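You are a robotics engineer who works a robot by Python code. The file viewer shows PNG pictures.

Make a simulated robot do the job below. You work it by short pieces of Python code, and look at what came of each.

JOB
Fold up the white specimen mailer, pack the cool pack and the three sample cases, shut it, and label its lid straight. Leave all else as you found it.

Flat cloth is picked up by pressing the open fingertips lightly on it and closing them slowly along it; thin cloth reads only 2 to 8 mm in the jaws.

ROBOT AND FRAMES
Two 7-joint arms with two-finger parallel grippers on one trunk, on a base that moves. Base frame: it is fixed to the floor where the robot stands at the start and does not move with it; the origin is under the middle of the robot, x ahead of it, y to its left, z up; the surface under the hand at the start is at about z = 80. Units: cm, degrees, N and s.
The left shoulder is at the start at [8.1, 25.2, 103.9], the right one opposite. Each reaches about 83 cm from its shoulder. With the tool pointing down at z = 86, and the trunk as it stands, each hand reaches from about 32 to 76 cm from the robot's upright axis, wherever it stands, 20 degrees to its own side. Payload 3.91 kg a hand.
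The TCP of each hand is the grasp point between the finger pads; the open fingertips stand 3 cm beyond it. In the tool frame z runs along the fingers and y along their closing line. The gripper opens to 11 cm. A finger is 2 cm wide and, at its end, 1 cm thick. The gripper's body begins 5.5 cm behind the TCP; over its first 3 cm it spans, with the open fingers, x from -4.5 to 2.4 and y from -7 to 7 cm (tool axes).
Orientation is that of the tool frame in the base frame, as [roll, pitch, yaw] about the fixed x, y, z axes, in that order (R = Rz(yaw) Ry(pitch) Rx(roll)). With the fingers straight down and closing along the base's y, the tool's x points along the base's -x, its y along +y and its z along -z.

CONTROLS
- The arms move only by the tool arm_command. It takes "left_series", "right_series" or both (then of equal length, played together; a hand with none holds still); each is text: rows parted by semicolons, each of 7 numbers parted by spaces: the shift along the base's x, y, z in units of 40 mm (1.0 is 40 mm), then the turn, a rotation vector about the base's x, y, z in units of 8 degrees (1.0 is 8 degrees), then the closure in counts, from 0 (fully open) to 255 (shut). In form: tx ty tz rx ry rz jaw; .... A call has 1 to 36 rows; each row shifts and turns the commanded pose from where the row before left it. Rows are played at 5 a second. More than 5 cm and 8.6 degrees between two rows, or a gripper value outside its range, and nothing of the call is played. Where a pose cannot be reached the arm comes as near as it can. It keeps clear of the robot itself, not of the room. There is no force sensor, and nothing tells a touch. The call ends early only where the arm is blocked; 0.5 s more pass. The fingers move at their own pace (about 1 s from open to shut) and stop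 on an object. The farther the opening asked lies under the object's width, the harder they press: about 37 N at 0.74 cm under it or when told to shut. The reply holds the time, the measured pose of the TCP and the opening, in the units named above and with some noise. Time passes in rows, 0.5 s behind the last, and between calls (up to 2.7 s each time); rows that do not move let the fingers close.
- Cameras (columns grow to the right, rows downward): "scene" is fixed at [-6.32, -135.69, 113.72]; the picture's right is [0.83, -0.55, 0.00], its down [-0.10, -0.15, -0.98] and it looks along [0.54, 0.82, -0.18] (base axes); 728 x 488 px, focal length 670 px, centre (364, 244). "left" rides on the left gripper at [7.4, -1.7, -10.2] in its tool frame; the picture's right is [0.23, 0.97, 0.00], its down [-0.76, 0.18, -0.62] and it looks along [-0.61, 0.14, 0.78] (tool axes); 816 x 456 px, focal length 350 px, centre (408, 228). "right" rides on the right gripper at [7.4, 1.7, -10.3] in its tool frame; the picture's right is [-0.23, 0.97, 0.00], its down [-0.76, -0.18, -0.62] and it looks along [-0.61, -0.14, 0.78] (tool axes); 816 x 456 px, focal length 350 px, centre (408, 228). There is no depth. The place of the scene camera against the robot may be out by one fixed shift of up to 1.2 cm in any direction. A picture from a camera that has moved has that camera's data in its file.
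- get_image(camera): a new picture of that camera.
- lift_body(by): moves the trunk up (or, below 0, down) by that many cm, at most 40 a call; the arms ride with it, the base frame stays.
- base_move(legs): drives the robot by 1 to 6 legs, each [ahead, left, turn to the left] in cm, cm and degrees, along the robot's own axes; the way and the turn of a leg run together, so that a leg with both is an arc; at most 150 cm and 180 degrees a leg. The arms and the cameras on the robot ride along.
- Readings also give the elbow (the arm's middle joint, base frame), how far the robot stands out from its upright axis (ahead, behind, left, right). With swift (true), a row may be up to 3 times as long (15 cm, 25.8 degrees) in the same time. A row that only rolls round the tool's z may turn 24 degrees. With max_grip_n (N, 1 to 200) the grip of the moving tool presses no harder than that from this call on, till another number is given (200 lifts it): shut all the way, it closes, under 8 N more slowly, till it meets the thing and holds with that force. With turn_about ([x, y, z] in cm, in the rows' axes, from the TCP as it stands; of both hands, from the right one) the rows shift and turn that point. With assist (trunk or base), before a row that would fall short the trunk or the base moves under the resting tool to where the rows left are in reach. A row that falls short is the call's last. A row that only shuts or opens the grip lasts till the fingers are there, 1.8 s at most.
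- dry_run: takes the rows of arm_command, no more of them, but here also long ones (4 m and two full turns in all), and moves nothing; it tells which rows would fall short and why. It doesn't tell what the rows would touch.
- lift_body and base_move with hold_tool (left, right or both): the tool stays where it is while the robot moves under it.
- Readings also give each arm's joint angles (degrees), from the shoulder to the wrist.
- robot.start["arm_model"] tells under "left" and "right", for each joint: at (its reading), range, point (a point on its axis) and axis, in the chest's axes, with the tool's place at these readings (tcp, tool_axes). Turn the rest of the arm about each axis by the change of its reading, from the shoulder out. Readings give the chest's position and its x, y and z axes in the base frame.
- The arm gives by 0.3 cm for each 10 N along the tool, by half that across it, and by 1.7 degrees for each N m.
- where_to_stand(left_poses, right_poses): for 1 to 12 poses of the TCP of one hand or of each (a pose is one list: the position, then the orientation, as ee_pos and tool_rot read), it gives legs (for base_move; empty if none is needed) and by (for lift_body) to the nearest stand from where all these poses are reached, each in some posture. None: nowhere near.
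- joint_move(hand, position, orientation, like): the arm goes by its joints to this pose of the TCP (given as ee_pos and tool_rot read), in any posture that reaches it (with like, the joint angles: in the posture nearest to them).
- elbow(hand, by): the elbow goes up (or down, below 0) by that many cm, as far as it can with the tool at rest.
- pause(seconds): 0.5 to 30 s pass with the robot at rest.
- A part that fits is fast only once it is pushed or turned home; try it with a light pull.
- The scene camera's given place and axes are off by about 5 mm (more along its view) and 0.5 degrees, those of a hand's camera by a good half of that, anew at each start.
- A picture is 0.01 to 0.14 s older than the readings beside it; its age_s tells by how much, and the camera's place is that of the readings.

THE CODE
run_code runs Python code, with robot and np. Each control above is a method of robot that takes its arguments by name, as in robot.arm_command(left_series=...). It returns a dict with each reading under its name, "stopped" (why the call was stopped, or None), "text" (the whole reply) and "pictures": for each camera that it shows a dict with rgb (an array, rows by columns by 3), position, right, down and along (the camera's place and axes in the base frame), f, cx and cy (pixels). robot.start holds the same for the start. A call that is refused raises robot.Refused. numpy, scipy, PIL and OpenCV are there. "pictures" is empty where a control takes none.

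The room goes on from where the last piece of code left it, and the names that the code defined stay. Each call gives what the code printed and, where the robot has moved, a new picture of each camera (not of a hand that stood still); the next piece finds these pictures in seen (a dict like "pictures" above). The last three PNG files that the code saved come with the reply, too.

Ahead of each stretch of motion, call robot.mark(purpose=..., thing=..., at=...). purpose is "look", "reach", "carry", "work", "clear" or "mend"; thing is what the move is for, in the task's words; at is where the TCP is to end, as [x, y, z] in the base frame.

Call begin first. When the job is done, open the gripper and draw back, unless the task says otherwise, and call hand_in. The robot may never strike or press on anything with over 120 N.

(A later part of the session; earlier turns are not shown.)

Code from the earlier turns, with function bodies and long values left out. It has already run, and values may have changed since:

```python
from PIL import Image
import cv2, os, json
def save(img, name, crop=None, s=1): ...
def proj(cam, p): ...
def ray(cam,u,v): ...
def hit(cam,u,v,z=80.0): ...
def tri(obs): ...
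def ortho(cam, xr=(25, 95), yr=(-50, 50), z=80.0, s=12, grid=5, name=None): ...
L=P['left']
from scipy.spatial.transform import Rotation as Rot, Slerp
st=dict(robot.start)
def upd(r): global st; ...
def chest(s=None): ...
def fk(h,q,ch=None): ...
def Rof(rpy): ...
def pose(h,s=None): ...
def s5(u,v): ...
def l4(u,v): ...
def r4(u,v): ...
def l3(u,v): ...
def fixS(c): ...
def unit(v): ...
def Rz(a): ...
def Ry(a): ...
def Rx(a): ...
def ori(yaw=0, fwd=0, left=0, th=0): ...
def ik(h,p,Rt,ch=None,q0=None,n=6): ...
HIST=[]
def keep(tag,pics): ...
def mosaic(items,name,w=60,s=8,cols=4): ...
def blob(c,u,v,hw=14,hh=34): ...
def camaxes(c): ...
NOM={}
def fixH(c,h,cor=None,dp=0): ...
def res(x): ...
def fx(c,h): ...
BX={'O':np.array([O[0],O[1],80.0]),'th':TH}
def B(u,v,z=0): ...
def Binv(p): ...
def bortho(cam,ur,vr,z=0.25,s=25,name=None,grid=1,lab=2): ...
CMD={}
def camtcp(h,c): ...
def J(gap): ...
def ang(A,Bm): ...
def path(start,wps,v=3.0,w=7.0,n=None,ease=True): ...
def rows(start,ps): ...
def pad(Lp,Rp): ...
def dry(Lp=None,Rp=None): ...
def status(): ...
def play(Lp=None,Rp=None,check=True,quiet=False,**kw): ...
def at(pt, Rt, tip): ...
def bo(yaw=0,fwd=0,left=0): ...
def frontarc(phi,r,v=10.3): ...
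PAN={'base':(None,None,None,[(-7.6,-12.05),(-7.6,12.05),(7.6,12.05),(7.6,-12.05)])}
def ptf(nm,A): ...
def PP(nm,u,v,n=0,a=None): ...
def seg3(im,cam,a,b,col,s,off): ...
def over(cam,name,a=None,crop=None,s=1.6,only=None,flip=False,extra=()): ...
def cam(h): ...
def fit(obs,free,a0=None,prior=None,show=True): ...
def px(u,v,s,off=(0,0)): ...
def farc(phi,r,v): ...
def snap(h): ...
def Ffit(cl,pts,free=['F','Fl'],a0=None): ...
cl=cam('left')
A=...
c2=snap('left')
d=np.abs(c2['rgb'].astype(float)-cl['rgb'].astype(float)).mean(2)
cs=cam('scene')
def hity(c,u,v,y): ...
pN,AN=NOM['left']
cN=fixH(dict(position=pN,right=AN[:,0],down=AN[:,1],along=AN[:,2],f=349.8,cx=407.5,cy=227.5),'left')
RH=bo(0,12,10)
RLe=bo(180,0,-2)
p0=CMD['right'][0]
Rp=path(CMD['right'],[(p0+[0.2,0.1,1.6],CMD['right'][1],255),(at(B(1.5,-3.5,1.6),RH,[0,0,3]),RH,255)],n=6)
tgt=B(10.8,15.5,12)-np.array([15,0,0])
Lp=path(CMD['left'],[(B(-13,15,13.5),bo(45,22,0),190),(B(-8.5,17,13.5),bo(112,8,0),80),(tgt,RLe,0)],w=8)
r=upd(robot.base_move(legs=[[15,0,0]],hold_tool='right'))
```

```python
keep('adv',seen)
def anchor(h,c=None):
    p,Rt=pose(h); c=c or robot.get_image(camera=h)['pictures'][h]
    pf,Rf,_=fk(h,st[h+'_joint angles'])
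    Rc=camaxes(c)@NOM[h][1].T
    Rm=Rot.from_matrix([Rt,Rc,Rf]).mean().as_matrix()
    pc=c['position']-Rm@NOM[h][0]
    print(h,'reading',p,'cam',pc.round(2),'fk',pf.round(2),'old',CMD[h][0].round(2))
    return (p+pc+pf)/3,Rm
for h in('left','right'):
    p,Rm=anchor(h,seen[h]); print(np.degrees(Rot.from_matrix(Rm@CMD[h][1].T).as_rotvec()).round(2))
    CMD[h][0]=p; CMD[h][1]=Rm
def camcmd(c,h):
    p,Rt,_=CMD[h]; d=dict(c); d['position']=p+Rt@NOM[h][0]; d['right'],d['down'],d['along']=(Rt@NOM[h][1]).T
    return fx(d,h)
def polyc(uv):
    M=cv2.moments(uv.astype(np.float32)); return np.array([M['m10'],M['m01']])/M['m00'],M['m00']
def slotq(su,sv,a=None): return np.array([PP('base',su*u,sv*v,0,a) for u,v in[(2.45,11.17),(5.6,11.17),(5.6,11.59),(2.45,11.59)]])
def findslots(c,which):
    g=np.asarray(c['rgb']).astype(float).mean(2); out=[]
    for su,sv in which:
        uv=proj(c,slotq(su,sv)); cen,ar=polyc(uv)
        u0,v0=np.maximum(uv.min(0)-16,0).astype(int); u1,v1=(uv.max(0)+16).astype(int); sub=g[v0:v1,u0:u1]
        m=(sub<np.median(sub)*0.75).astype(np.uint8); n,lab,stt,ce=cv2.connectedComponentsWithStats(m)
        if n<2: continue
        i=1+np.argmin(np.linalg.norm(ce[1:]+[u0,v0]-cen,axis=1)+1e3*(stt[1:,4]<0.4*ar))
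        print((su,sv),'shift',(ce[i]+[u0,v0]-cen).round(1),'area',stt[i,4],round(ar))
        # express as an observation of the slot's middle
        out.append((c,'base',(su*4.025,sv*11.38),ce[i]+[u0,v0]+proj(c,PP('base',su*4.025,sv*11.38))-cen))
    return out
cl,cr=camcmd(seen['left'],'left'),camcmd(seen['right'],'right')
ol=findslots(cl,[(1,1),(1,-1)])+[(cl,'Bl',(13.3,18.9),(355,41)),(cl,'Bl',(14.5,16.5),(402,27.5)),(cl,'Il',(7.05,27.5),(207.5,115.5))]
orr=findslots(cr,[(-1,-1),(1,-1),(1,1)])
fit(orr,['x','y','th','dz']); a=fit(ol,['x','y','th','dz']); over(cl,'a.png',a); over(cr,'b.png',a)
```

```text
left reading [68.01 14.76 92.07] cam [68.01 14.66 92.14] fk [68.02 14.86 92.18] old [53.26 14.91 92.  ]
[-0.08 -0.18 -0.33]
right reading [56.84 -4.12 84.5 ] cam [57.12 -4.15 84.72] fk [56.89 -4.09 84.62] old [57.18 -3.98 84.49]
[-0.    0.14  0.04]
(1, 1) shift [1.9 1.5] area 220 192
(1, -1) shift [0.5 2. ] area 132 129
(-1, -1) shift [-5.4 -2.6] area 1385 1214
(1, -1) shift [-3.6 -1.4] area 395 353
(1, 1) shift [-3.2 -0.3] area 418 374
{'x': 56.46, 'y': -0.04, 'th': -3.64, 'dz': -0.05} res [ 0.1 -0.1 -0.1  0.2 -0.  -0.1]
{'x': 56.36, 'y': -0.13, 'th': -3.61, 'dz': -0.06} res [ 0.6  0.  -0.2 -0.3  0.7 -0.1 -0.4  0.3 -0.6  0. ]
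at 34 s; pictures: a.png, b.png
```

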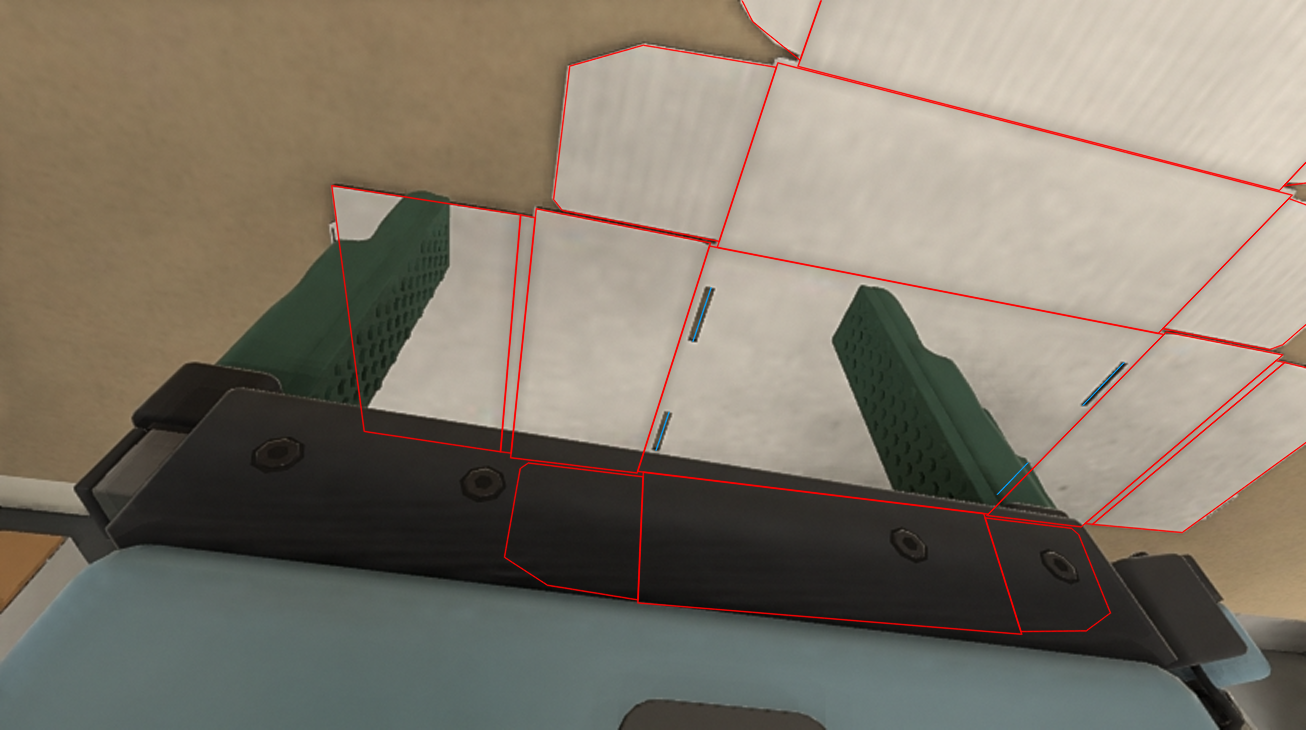

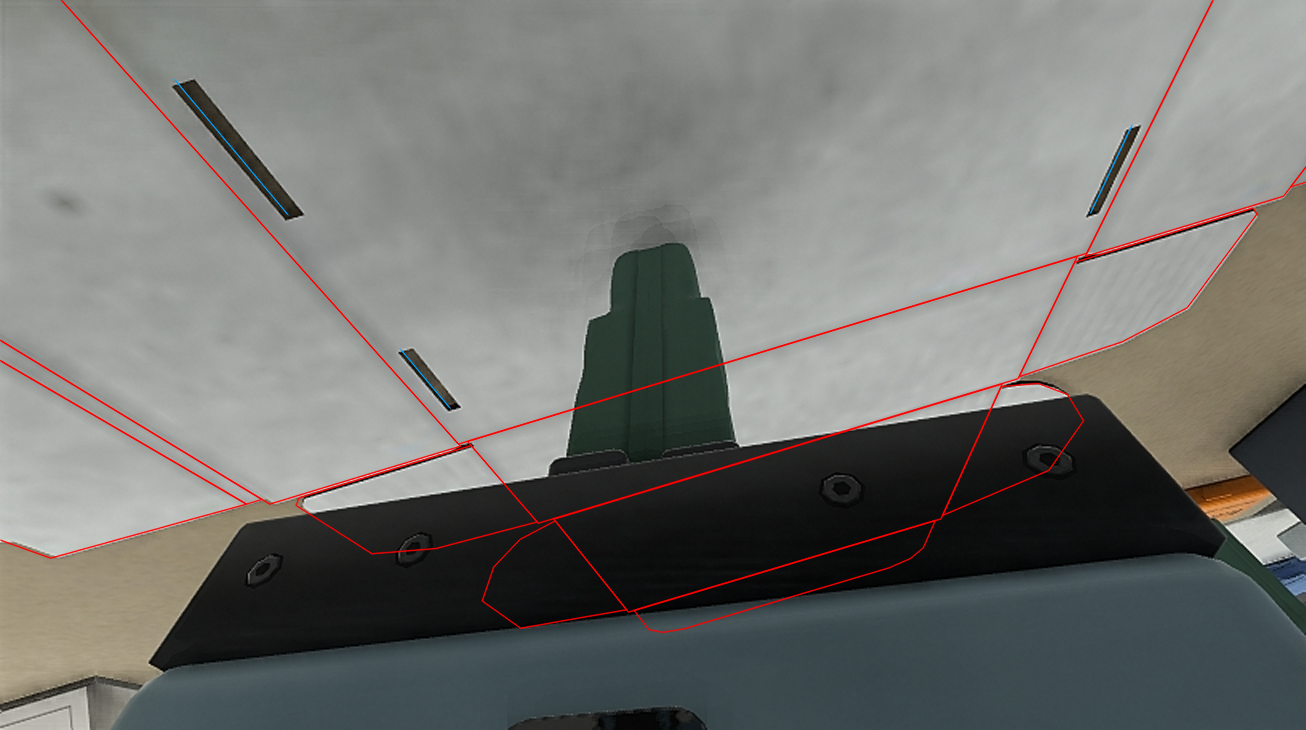

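```python
Z0=0.15; A['dz']=0
RH=bo(0,12,10); RLe=bo(180,0,-2.5); PADL=[0,-5.405,3]
Rp=path(CMD['right'],[(at(B(1.5,-3.5,-0.5),RH,[0,0,3]),RH,255)],n=6)
uE=10.8
Lp=path(CMD['left'],[(at(B(uE,19.7,2),RLe,PADL),RLe,0),(at(B(uE,19.4,-0.13),RLe,PADL),RLe,0)],v=1.8)
Lp+=path(Lp[-1],[(at(B(uE,18.55,-0.13),RLe,PADL),RLe,0)],n=3)
Lp+=[Lp[-1]]
def earc(al,d): return B(uE,11.7+(7.2-d)*np.cos(np.radians(al)),-0.05+(7.2-d)*np.sin(np.radians(al)))
Lp+=path(Lp[-1],[(at(earc(al,0.38),RLe,PADL),RLe,0) for al in(4,12,21,30)],v=0.55)
robot.mark(purpose='work',thing='white specimen mailer: lift the back-left ear',at=Lp[-1][0].round(1).tolist())
print(len(Lp)); play(Lp,Rp)
```

```text
19
left box [10.84 12.64  6.67] err [0.06 0.3  0.08] rot [ 0.8 -0.3  0.1] gap 10.87 q [94.9, 26.9, -79.2, 88.3, -106.7, 89.6, 56.2] elb [50.17, 37.72, 105.66]
right box [ 0.95 -4.03  3.42] err [ 0.07 -0.01  1.03] rot [ 0.1 -0.2  0.3] gap 0.0 q [90.9, 27.3, -90.0, 114.7, 53.8, -79.0, 92.1] elb [49.09, -37.68, 103.57]
t 38.0 chest [18.74, 0.08, 116.57]
at 38 s; pictures: scene, right, left
```

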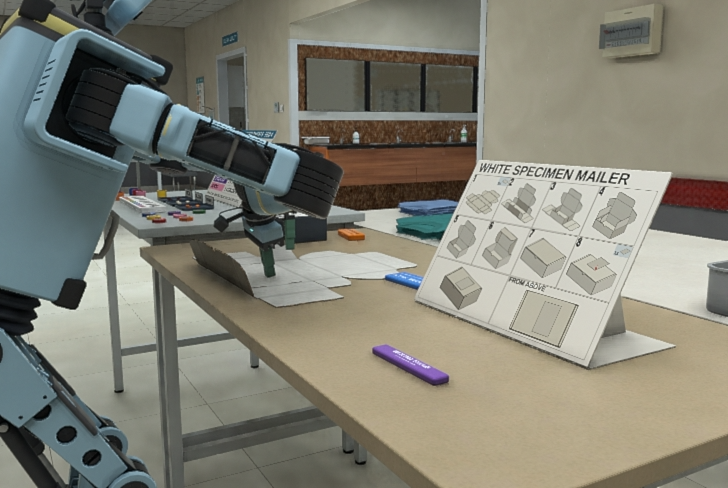

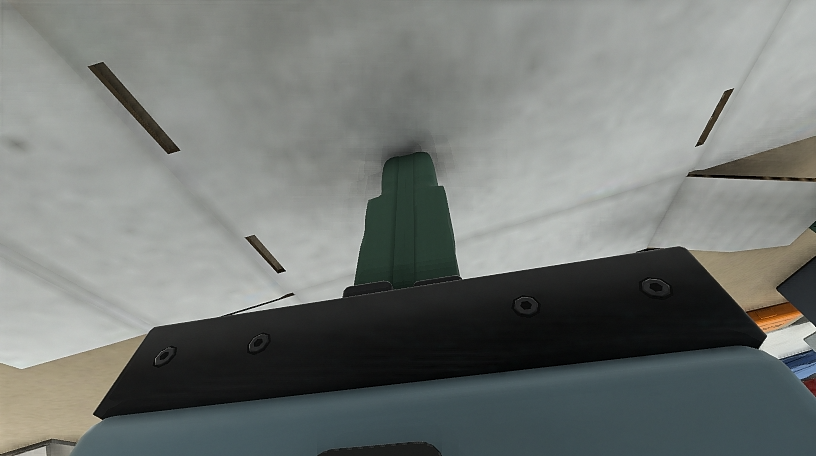

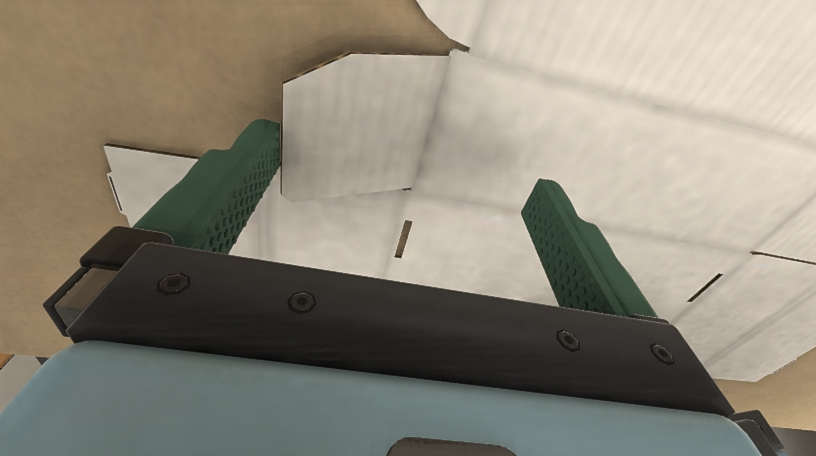

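```python
Lp=path(CMD['left'],[(at(earc(al,0.36),RLe,PADL),RLe,0) for al in(40,50,60,70)],v=0.9)
Rpin=bo(180,-25,0); Rmid=bo(180,-10,-1)
Lp+=path(Lp[-1],[(at(B(uE+0.2,13.8,4.8),Rmid,PADL),Rmid,0),(at(B(11.2,11.7,3.85),Rpin,[0,0,3]),Rpin,J(4.0))],v=1.0,w=4.5)
Lp+=[[Lp[-1][0],Rpin,255]]
print(len(Lp))
robot.mark(purpose='work',thing='white specimen mailer: stand the back-left ear up and pinch it',at=Lp[-1][0].round(1).tolist())
play(Lp)
```

```text
15
left box [12.46 11.77  6.8 ] err [-0.    0.07  0.23] rot [-0.  -0.2 -0.3] gap 0.2 q [97.9, 10.6, -78.9, 52.7, -92.4, 105.8, 39.1] elb [52.59, 28.36, 107.15]
right box [ 0.95 -4.04  3.42] err [ 0.07 -0.02  1.03] rot [ 0.2 -0.3  0.3] gap 0.0 q [90.8, 27.2, -90.0, 114.6, 53.8, -79.0, 92.1] elb [49.09, -37.68, 103.57]
t 42.4 chest [18.71, 0.03, 116.58]
at 42 s; pictures: scene, left
```

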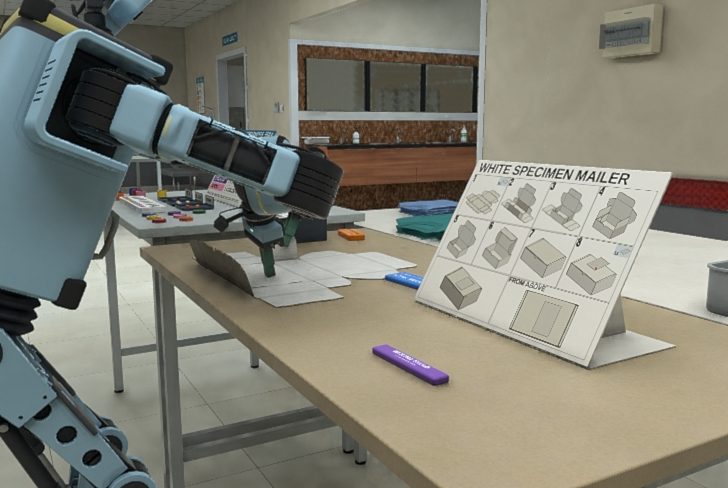

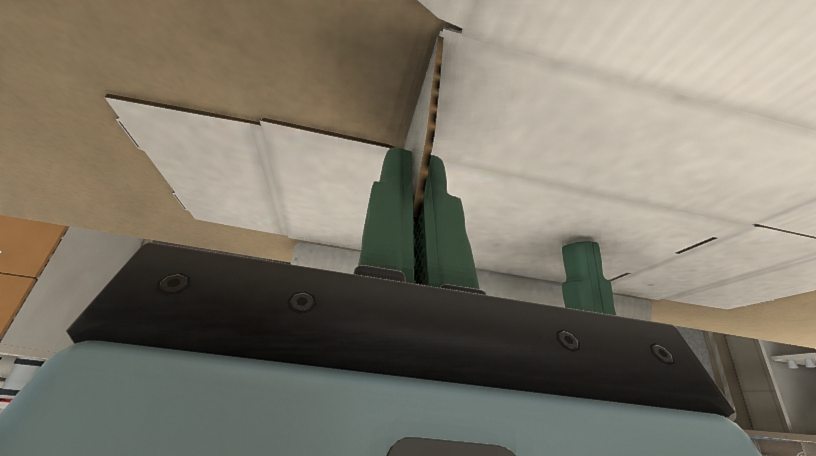

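```python
def about(start,pt,axis,deg,n,jaw=None,shift=(0,0,0),ease=True):
    vel=np.minimum(1,np.minimum(np.arange(n)+1,n-np.arange(n))/2.0) if ease else np.ones(n); s=np.cumsum(vel)/vel.sum(); out=[]
    for k in s:
        Q=Rot.from_rotvec(unit(axis)*np.radians(deg*k)).as_matrix()
        out.append([pt+Q@(start[0]-pt)+np.asarray(shift)*k,Q@start[1],start[2] if jaw is None else jaw])
    return out
def Bd(u,v,z=0): return Rz(BX['th'])@np.array([u,v,z],float)
Lp=about(CMD['left'],B(7.6,0,0.05),Bd(0,-1),82,16,shift=(0,0,-0.15))
print(Binv(Lp[-1][0]),dry(Lp))
robot.mark(purpose='work',thing='white specimen mailer: raise the back wall by its ear',at=Lp[-1][0].round(1).tolist())
play(Lp)
A.update(B=82,Bl=90)
over(snap('scene'),'c.png',crop=(140,100,430,320),s=4.5); over(snap('right'),'b.png')
```

```text
[ 1.8219928  11.7         5.62773994] every row is in reach
left box [ 2.25 11.65  6.01] err [ 0.42 -0.08  0.38] rot [0.2 1.  0.6] gap 0.2 q [127.4, 9.5, -146.5, 130.1, -164.1, 84.3, 146.7] elb [53.54, 28.85, 120.48]
right box [ 0.95 -4.03  3.42] err [ 0.07 -0.01  1.03] rot [ 0.2 -0.3  0.3] gap 0.0 q [91.0, 27.2, -89.9, 114.8, 53.8, -79.1, 92.2] elb [48.96, -38.13, 103.31]
t 46.3 chest [18.72, -0.11, 116.65]
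at 46 s; pictures: scene, left, c.png, b.png
```

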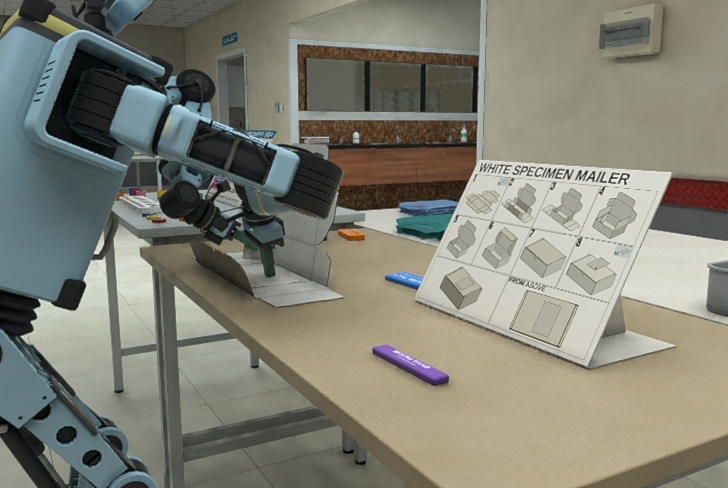

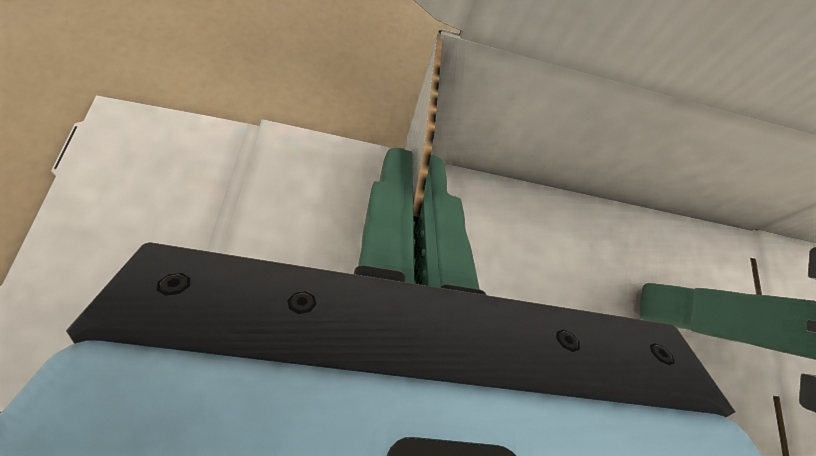

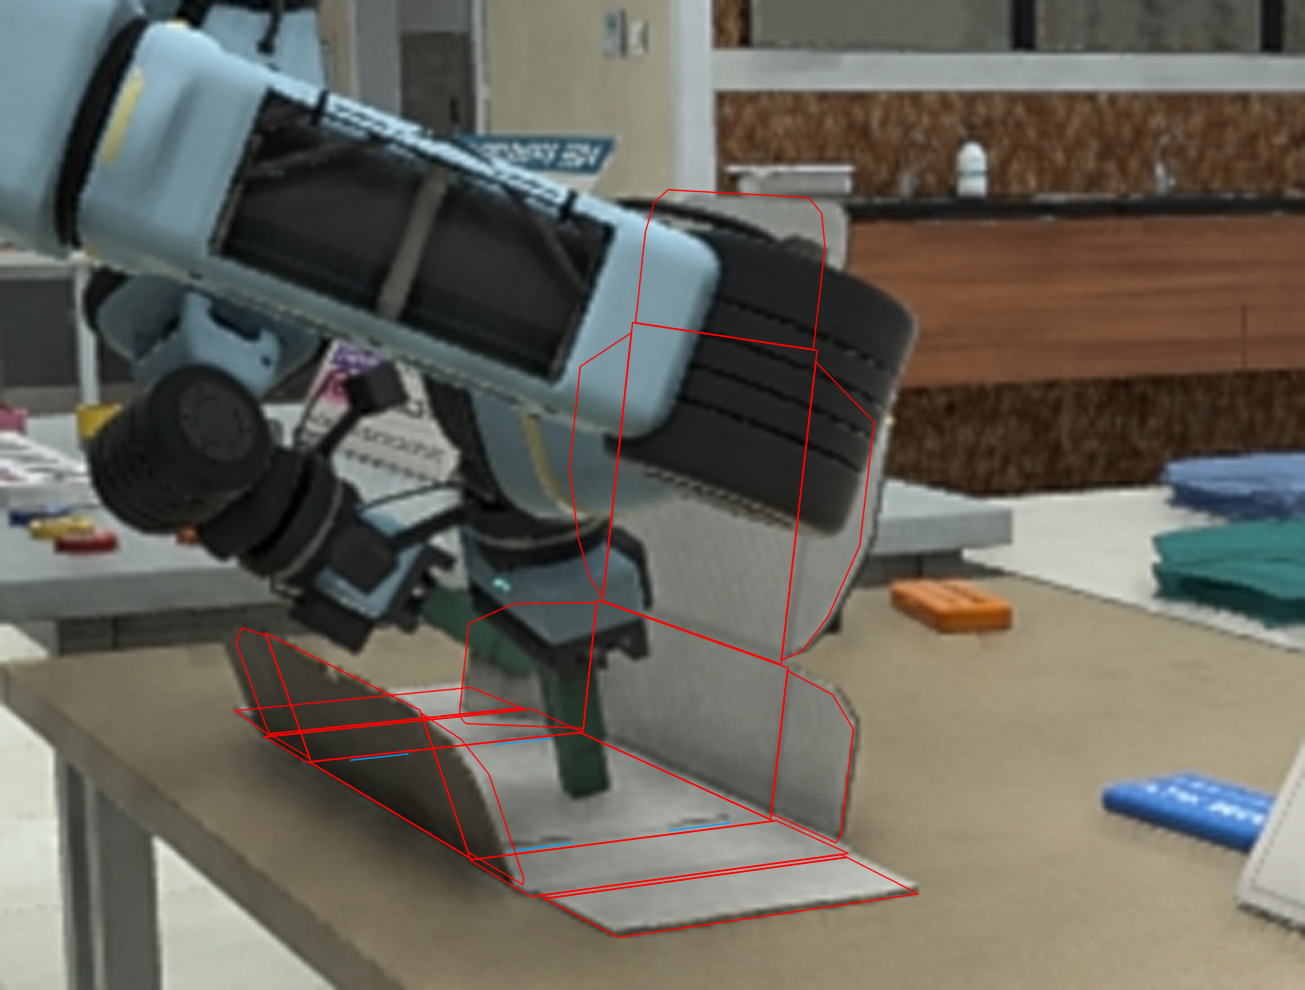

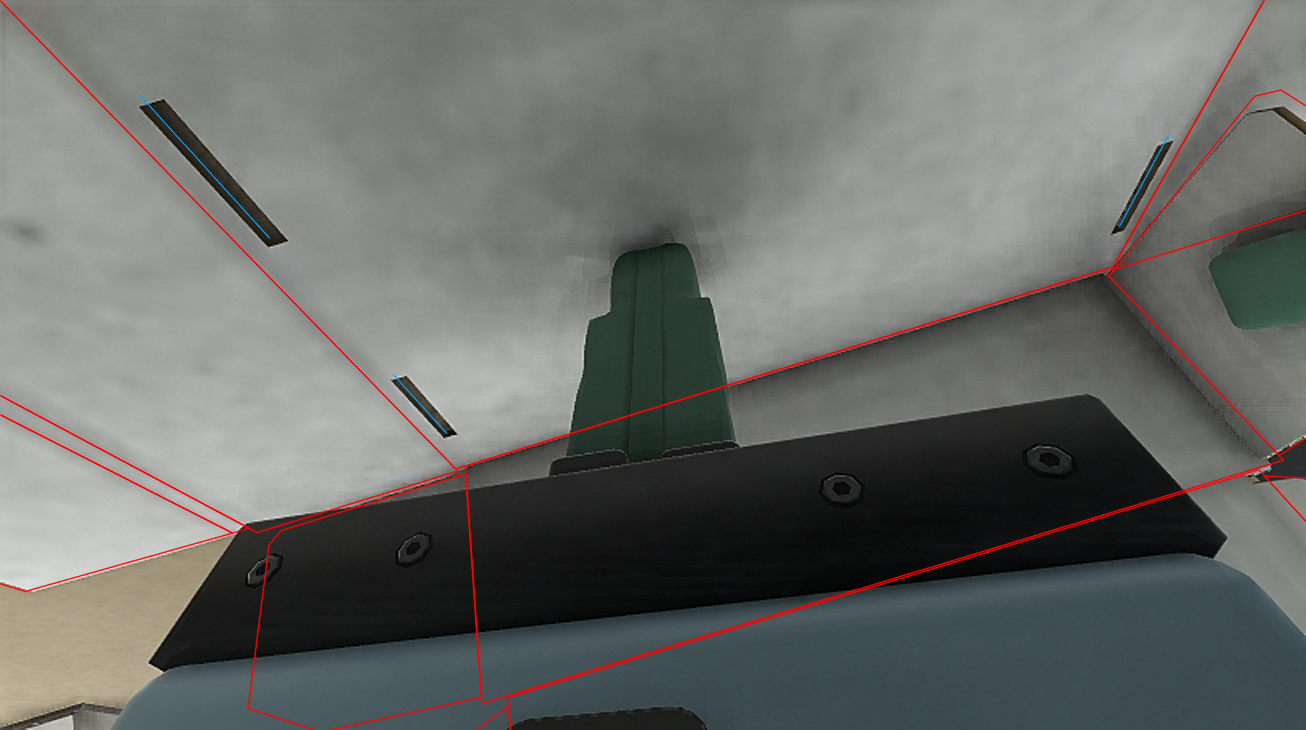

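```python
keep('b82',seen)
p,Rt,_=CMD['left']
Lp=path(CMD['left'],[(p+Bd(0.3,0.8,0.3),Rt,J(8))],n=3)
robot.mark(purpose='clear',thing='white specimen mailer: back-left ear',at=Lp[-1][0].round(1).tolist())
play(Lp)
A.update(B=73,Bl=73)
over(snap('scene'),'c.png',crop=(140,100,430,320),s=4.5); over(snap('right'),'b.png'); over(snap('left'),'a.png')
```

```text
left box [ 2.44 12.39  6.23] err [ 0.31 -0.13  0.3 ] rot [0.8 2.1 0.5] gap 7.96 q [128.5, 10.9, -146.9, 130.4, -163.8, 82.2, 145.7] elb [53.39, 29.46, 121.33]
right box [ 0.95 -4.03  3.42] err [ 0.07 -0.01  1.03] rot [ 0.2 -0.2  0.3] gap 0.0 q [91.0, 27.2, -89.9, 114.8, 53.8, -79.1, 92.2] elb [48.96, -38.13, 103.31]
t 47.3 chest [18.76, -0.12, 116.66]
at 47 s; pictures: scene, left, c.png, b.png, a.png
```

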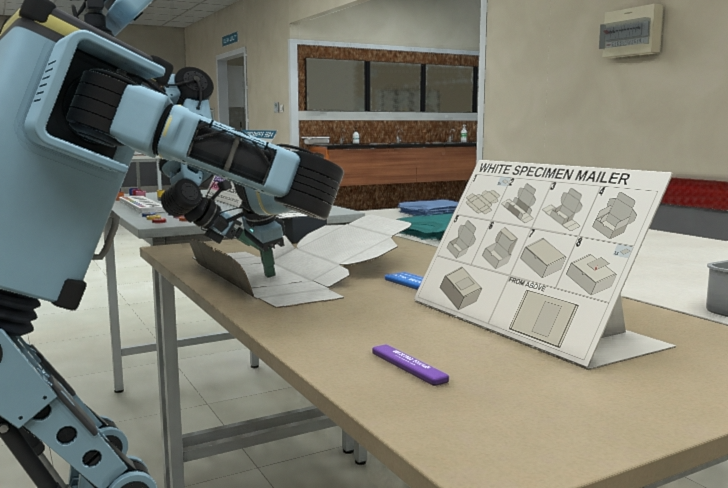

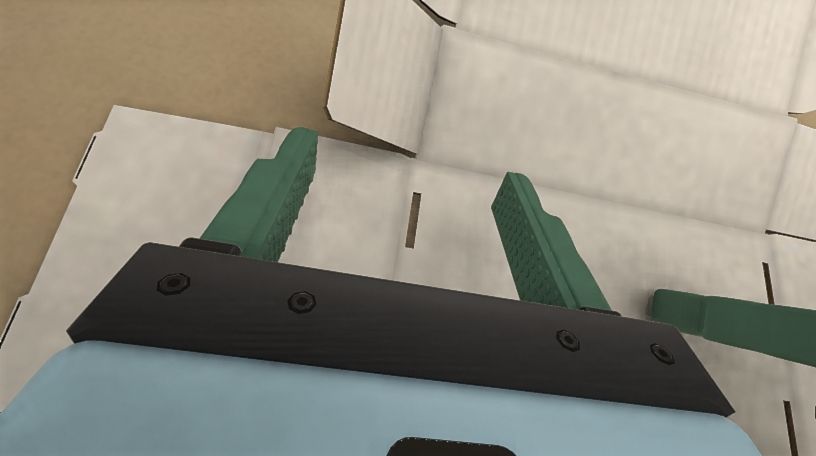

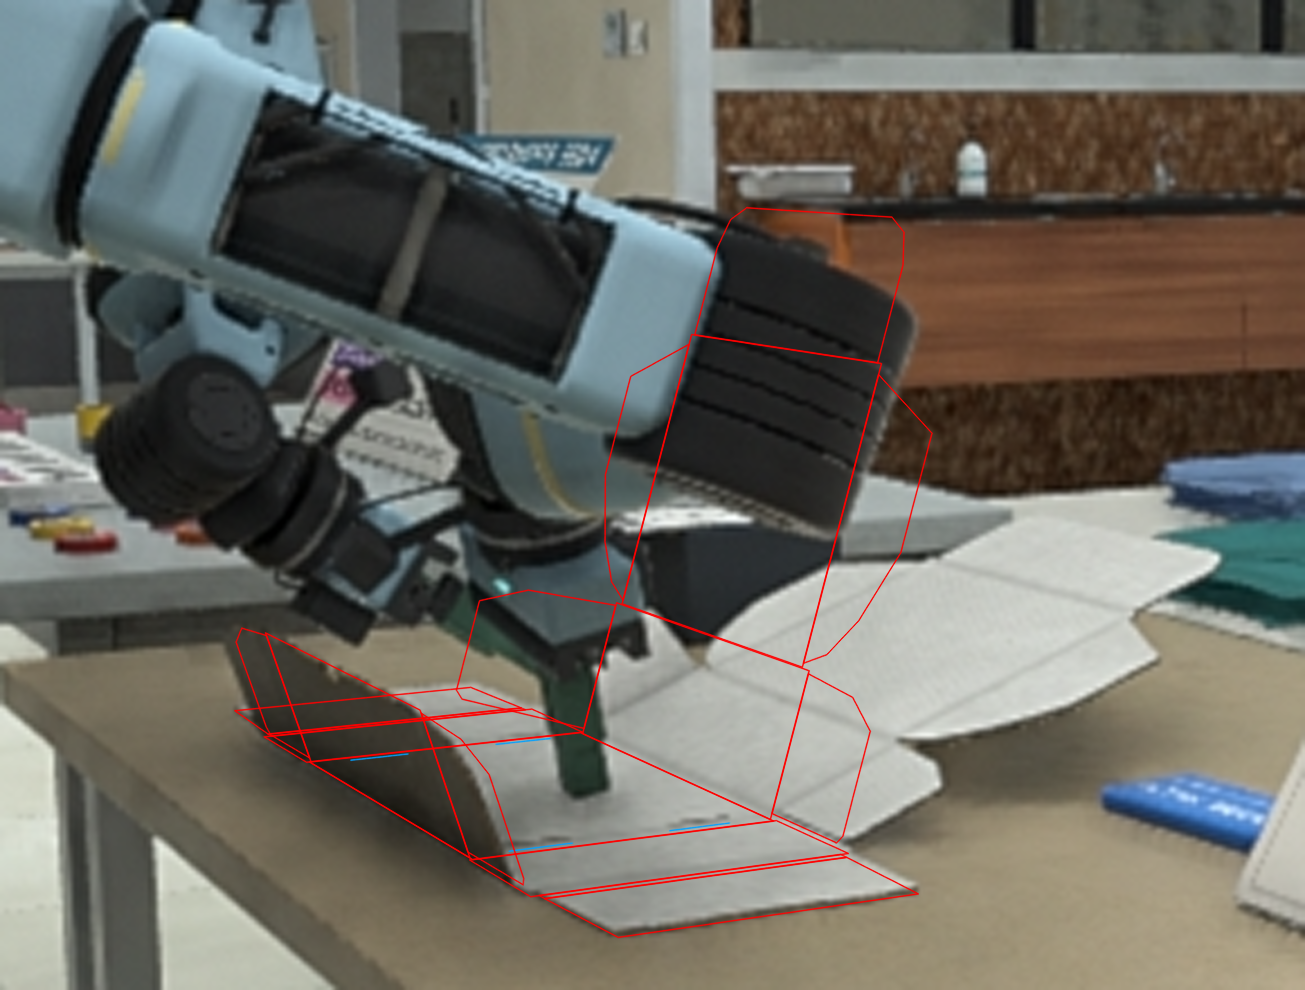

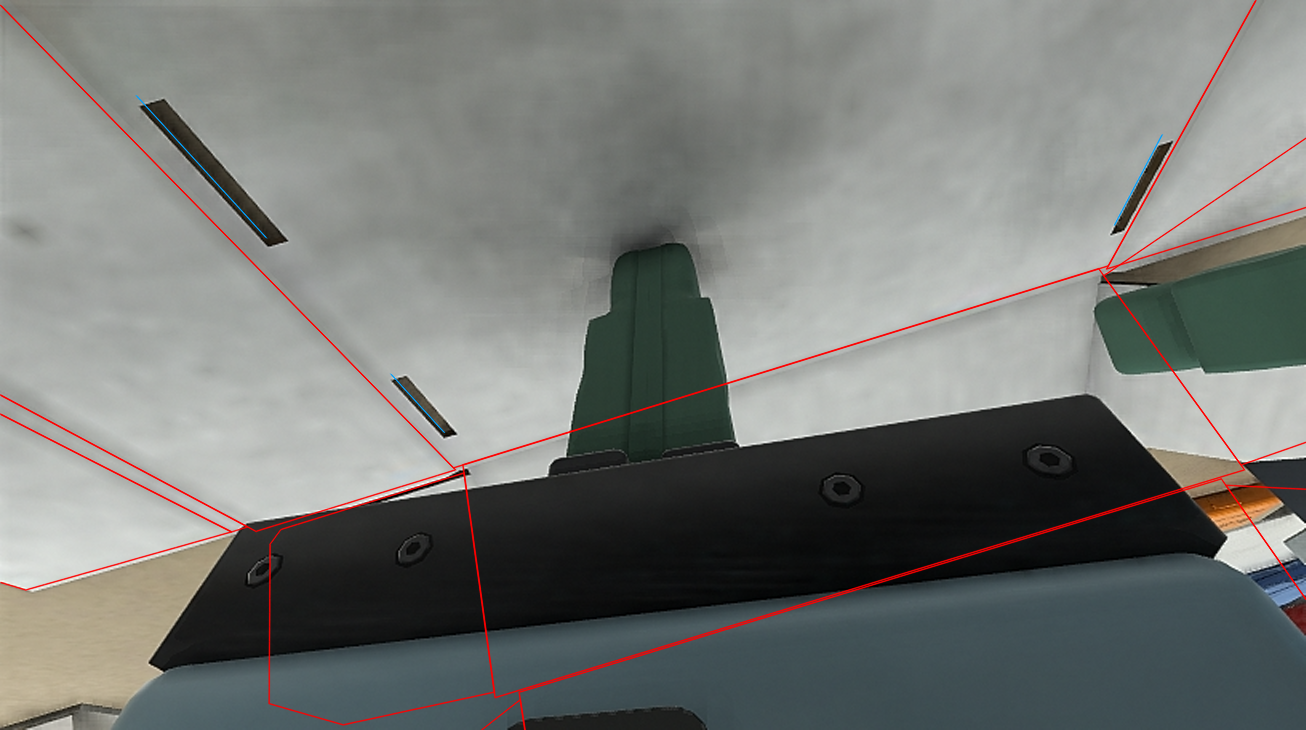

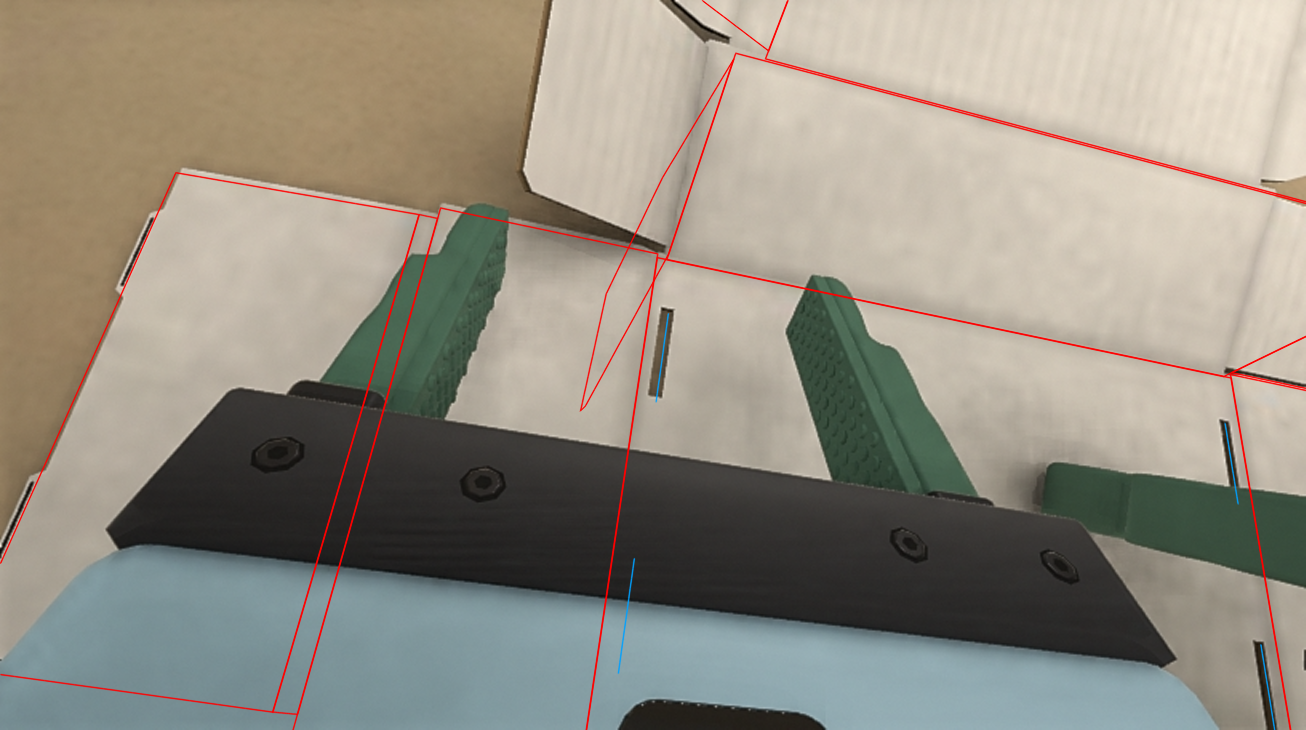

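```python
keep('bfree',seen)
cl,cs=cam('left'),cam('scene'); so=(140,100)
obs=[(cs,'T',(36.6,-9.8),px(1219,560,4.5,so)),(cs,'Wr',(27.3,-17.45),px(1158,657,4.5,so)),(cs,'lid',(30.15,-10.95),px(1135,612,4.5,so)),(cs,'Br',(13.3,-18.9),px(941,787,4.5,so)),(cs,'lid',(30.15,10.95),px(940,560,4.5,so)),
(cl,'Bl',(8.3,18.9),px(522,172,1.6)),(cl,'Bl',(7.9,18.5),px(529,191,1.6)),(cl,'B',(14.85,11.7),px(706,42,1.6)),(cl,'B',(15.05,-10.95),px(1262,182,1.6))]
A=fit(obs,['B','lid','T','Bl','Wr'],dict(A,B=30,Bl=40))
over(cs,'c.png',crop=(140,100,430,320),s=4.5); over(cl,'a.png')
r=upd(robot.pause(seconds=2)); over(snap('scene'),'b.png',crop=(140,100,430,320),s=4.5)
```

```text
{'B': 21.57, 'lid': -0.85, 'T': -0.46, 'Bl': 50.51, 'Wr': 0.74} res [-0.3  0.1 -0.2  0.1 -0.7  0.7 -0.4  1.4 -3.2  0.1 -0.7  1.2  0.6  2.5
  0.7  4.6 -1.9  4.3]
at 49 s; pictures: scene, c.png, a.png, b.png
```

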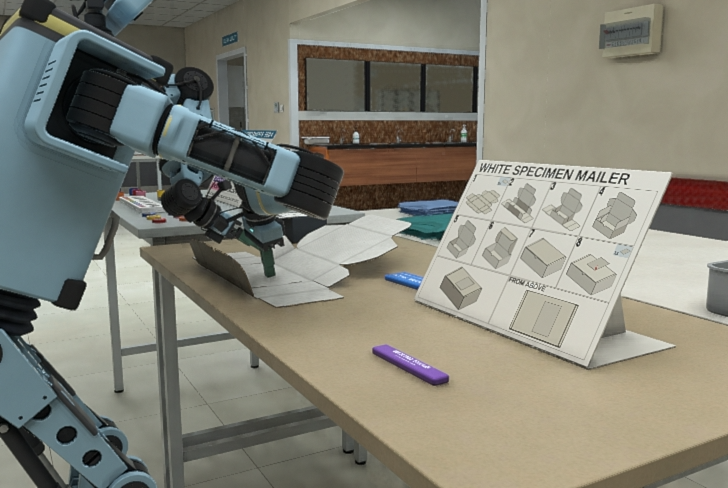

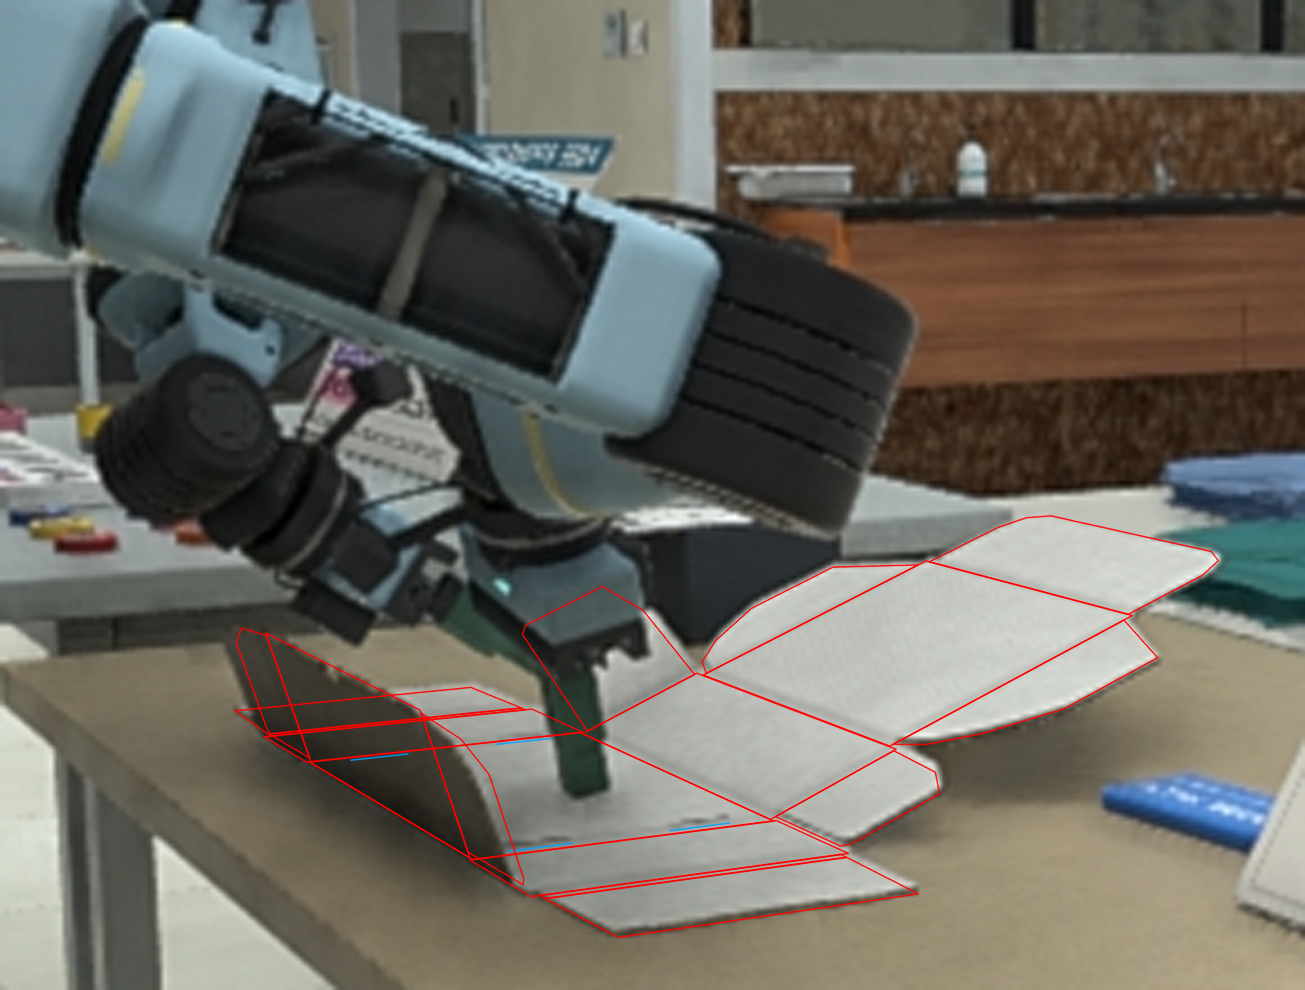

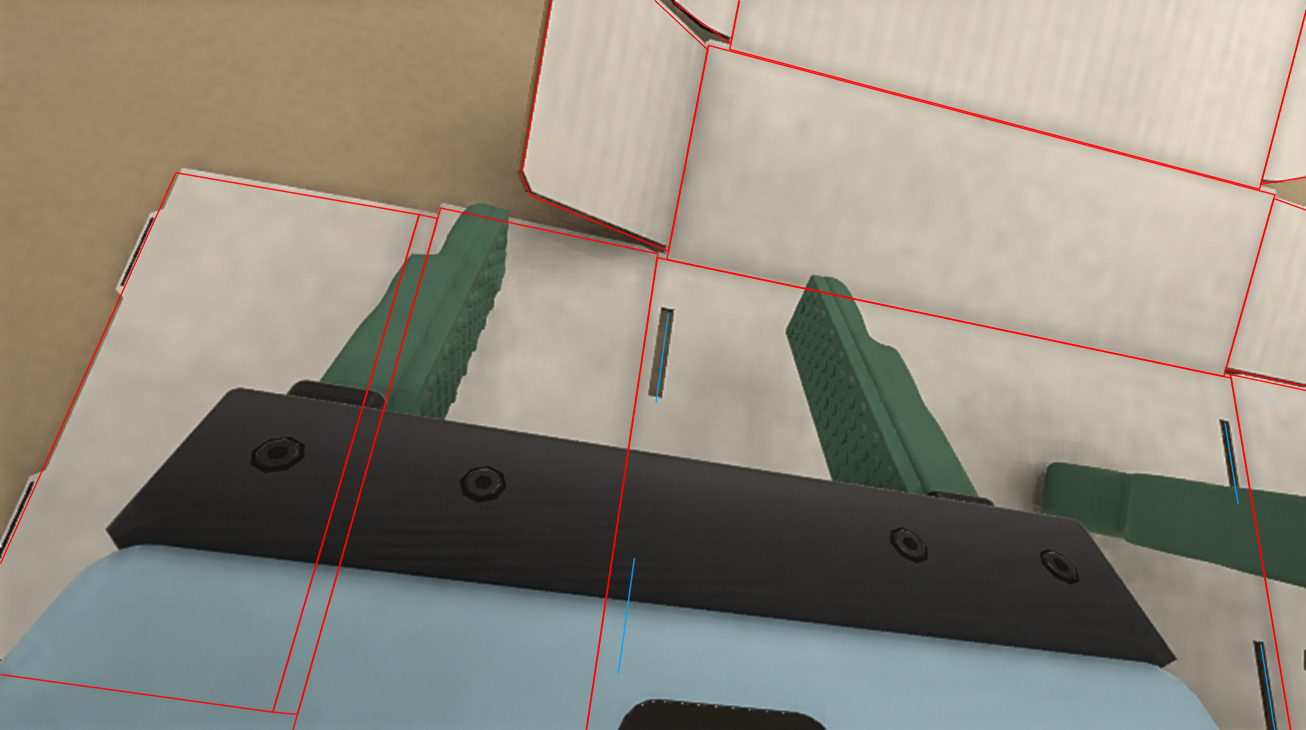

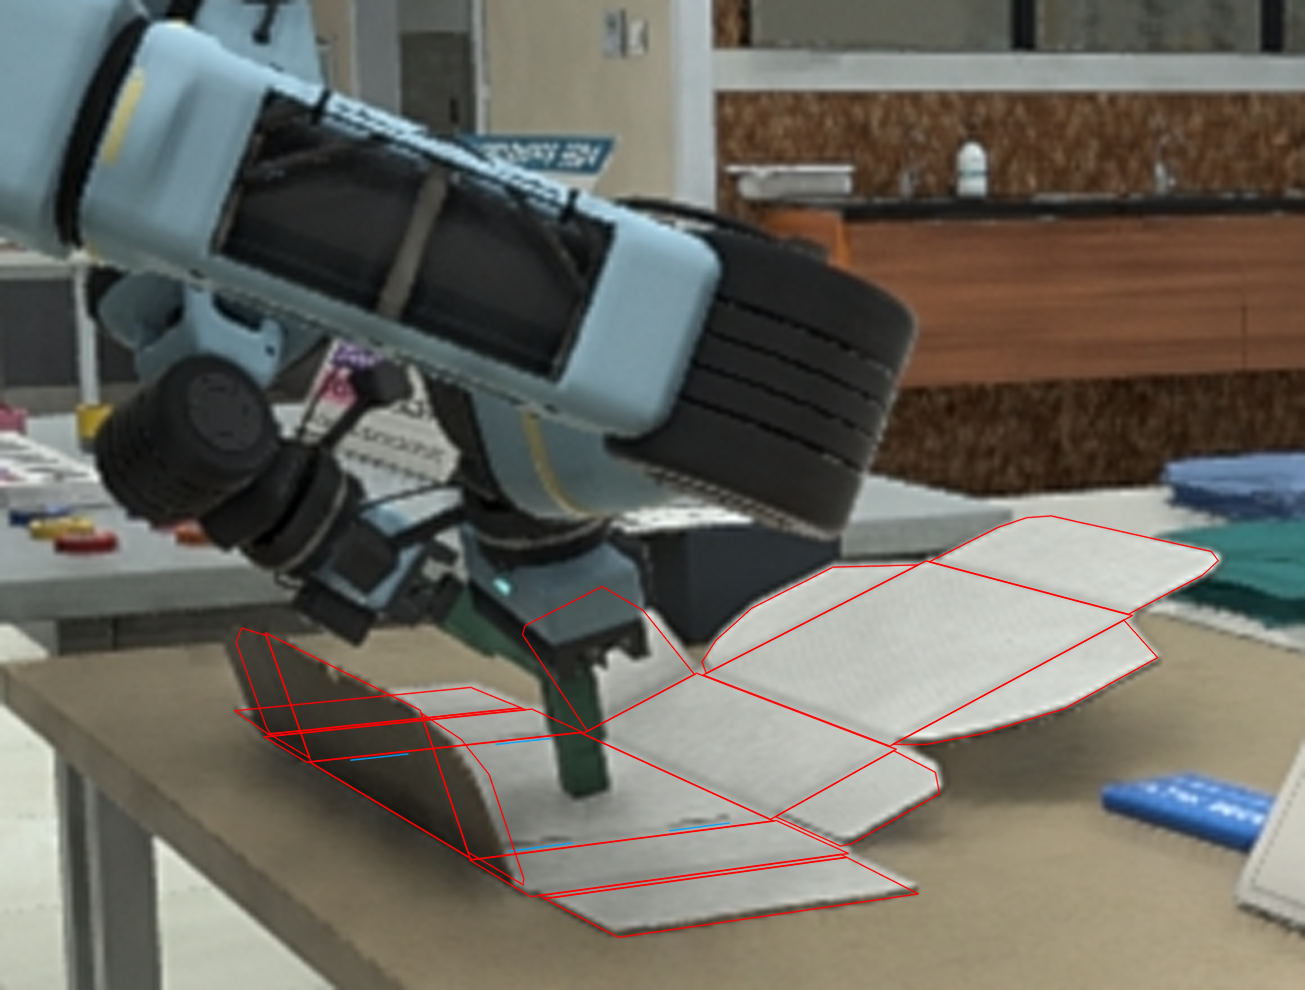

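```python
A.update(lid=0,T=0,Wr=0)
def boxpts(x,y,z,d=0.7):
    g=[np.linspace(a,b,max(2,int(np.ceil(abs(b-a)/d))+1)) for a,b in(x,y,z)]
    G=np.stack(np.meshgrid(*g,indexing='ij'),-1); m=np.zeros(G.shape[:3],bool)
    m[[0,-1]]=True; m[:,[0,-1]]=True; m[:,:,[0,-1]]=True
    return G[m]
def sph(c,r,n=150):
    i=np.arange(n)+.5; ph=np.arccos(1-2*i/n); t=np.pi*(1+5**.5)*i
    return np.array(c)+r*np.stack([np.cos(t)*np.sin(ph),np.sin(t)*np.sin(ph),np.cos(ph)],1)
from functools import lru_cache
@lru_cache(500)
def hand(h,gap):
    g=gap/2; sg=-1 if h=='left' else 1; D={}
    for s,nm in((1,'f+'),(-1,'f-')):
        D[nm]=np.vstack([boxpts((-1,1),(s*g,s*(g+0.7)),(2.6,3),0.5),boxpts((-1,1),(s*g,s*(g+1.0)),(0,2.6),0.5),boxpts((-1.05,1.05),(s*g,s*(g+1.6)),(-5.5,0))])
    D['body']=np.vstack([boxpts((-4.5,2.4),(-5.4,5.4),(-10.8,-5.5),1.0)]+([boxpts((-2.5,1.6),(s*5.4,s*(g+1.6)),(-8.5,-5.5),1.0) for s in(1,-1)] if g+1.6>5.4 else [])+[np.array([[3.5*np.cos(t),3.5*np.sin(t),z] for t in np.arange(0,6.28,.4) for z in(-11.5,-12.5,-13.5)])])
    D['cam']=np.vstack([sph((8.0,sg*1.8,-11),2.2,60),np.linspace([3.5,sg*.8,-12.5],[8,sg*1.8,-11.5],6)])
    D['wrist']=sph((0,0,-19),6.8,300)
    return D
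def gapof(j): return round(11*(1-j/255),1)
def handw(h,ps): return {k:v@ps[1].T+ps[0] for k,v in hand(h,gapof(ps[2])).items()}
def pdist(nm,a,W):
    Rm,t=ptf(nm,a); Q=((W-BX['O'])@Rz(BX['th'])-t)@Rm; Q[:,2]+=0.075
    poly=np.array(PAN[nm][3],float); e=np.roll(poly,-1,0)-poly
    d=Q[:,None,:2]-poly[None]; cr=e[None,:,0]*d[...,1]-e[None,:,1]*d[...,0]
    ins=(cr>=0).all(1)|(cr<=0).all(1)
    tt=np.clip((d*e).sum(2)/(e*e).sum(1),0,1); d2=np.linalg.norm(d-tt[...,None]*e,axis=2).min(1); d2[ins]=0
    return np.hypot(d2,Q[:,2])-0.075
def clear(h,ps,a,skip=(),lim=1.0,only=None):
    out=[]
    for k,W in handw(h,ps).items():
        for nm in (only or PAN):
            if (k[0],nm) in skip or nm in skip: continue
            d=pdist(nm,a,W).min()
            if d<lim: out.append((k,nm,round(float(d),1)))
        d=W[:,2].min()-80
        if d<lim and (k[0],'table') not in skip: out.append((k,'table',round(float(d),1)))
    return out
from scipy.spatial import cKDTree
def hh(pl,pr):
    return round(float(cKDTree(np.vstack(list(handw('left',pl).values()))).query(np.vstack(list(handw('right',pr).values())))[0].min()),1)
best=[]
states=[dict(A,B=b,lid=l,Bl=0) for b,l in[(100,0),(115,5),(128,0),(128,10)]]
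for u in(-4.5,-3,-1.5):
  for v in(-8,-9.5):
    for yaw in(0,-45,-90,90):
      for f in(0,12,24):
        for l in(25,35,45):
            Rt=bo(yaw,f,l); ps=[at(B(u,v,0.55),Rt,[0,0,3]),Rt,255]; Wd=handw('right',ps); W=np.vstack(list(Wd.values()))
            Wb=np.vstack([Wd[k] for k in('body','cam','wrist')])
            d=min([pdist(nm,a,W).min() for a in states[2:] for nm in('lid','Wr','T','B','Br')]+[pdist(nm,A,W).min() for nm in('F','Fr')]+[Wb[:,2].min()-80.2])
            best.append((round(d,1),u,v,yaw,f,l))
best.sort(reverse=True); print(best[:25])
```

```text
[(np.float64(-0.0), -1.5, -8, 0, 12, 35), (np.float64(-0.0), -1.5, -8, -45, 12, 35), (np.float64(-0.0), -1.5, -8, -90, 24, 25), (np.float64(-0.0), -1.5, -9.5, 0, 12, 35), (np.float64(-0.0), -1.5, -9.5, -45, 12, 35), (np.float64(-0.0), -1.5, -9.5, -90, 24, 25), (np.float64(-0.0), -3, -9.5, 90, 24, 45), (np.float64(-0.0), -3, -9.5, -90, 0, 45), (np.float64(-0.0), -4.5, -8, 0, 24, 45), (np.float64(-0.0), -4.5, -8, 0, 24, 35), (np.float64(-0.0), -4.5, -8, 0, 12, 35), (np.float64(-0.0), -4.5, -8, -90, 24, 45), (np.float64(-0.0), -4.5, -9.5, 90, 0, 45), (np.float64(0.0), -4.5, -9.5, 0, 24, 45), (np.float64(-0.0), -4.5, -9.5, 0, 24, 35), (np.float64(-0.0), -4.5, -9.5, 0, 12, 35), (np.float64(-0.0), -4.5, -9.5, -45, 24, 45), (np.float64(-0.0), -4.5, -9.5, -90, 24, 45), (np.float64(-0.1), -1.5, -8, 90, 24, 45), (np.float64(-0.1), -1.5, -8, 90, 24, 35), (np.float64(-0.1), -1.5, -8, 90, 24, 25), (np.float64(-0.1), -1.5, -8, 90, 12, 45), (np.float64(-0.1), -1.5, -8, 90, 12, 35), (np.float64(-0.1), -1.5, -8, 90, 12, 25), (np.float64(-0.1), -1.5, -8, 90, 0, 45)]
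at 49 s; pictures: none, as the robot has not moved
```

```python
for u,v,yaw,f,l in[(-3,-9.5,0,12,35),(-3,-10.5,0,10,40),(-3,-10.5,-90,15,45),(-2.5,-17.5,0,0,25),(-3,-15,0,10,30),(-3,-16,0,10,25)]:
    Rt=bo(yaw,f,l); ps=[at(B(u,v,0.55),Rt,[0,0,3]),Rt,255]
    print((u,v,yaw,f,l)); 
    for a in states[2:]: print('   ',clear('right',ps,a,skip=[('f','base'),('f','table'),('f','Or'),('f','Sr'),('f','Ir')],lim=1.5))
```

```text
(-3, -9.5, 0, 12, 35)
    [('body', 'lid', -0.0), ('body', 'Wr', -0.1), ('wrist', 'Wr', 0.5)]
    [('body', 'lid', 0.1), ('body', 'Wr', -0.1), ('wrist', 'Wr', 0.1)]
(-3, -10.5, 0, 10, 40)
    [('body', 'lid', 1.0), ('body', 'Wr', -0.0), ('wrist', 'Wr', 0.8)]
    [('body', 'lid', 0.9), ('body', 'Wr', -0.1), ('wrist', 'Wr', 1.0)]
(-3, -10.5, -90, 15, 45)
    [('body', 'Fr', -0.1), ('body', 'Wr', -0.0), ('cam', 'Wr', -0.0)]
    [('body', 'Fr', -0.1), ('body', 'Wr', 0.0), ('cam', 'Wr', -0.1)]
(-2.5, -17.5, 0, 0, 25)
    [('body', 'Wr', -0.0)]
    [('body', 'Wr', -0.0)]
(-3, -15, 0, 10, 30)
    [('body', 'Wr', -0.0)]
    [('body', 'Wr', -0.0)]
(-3, -16, 0, 10, 25)
    [('body', 'Wr', -0.0)]
    [('body', 'Wr', -0.0)]
at 49 s; pictures: none, as the robot has not moved
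```

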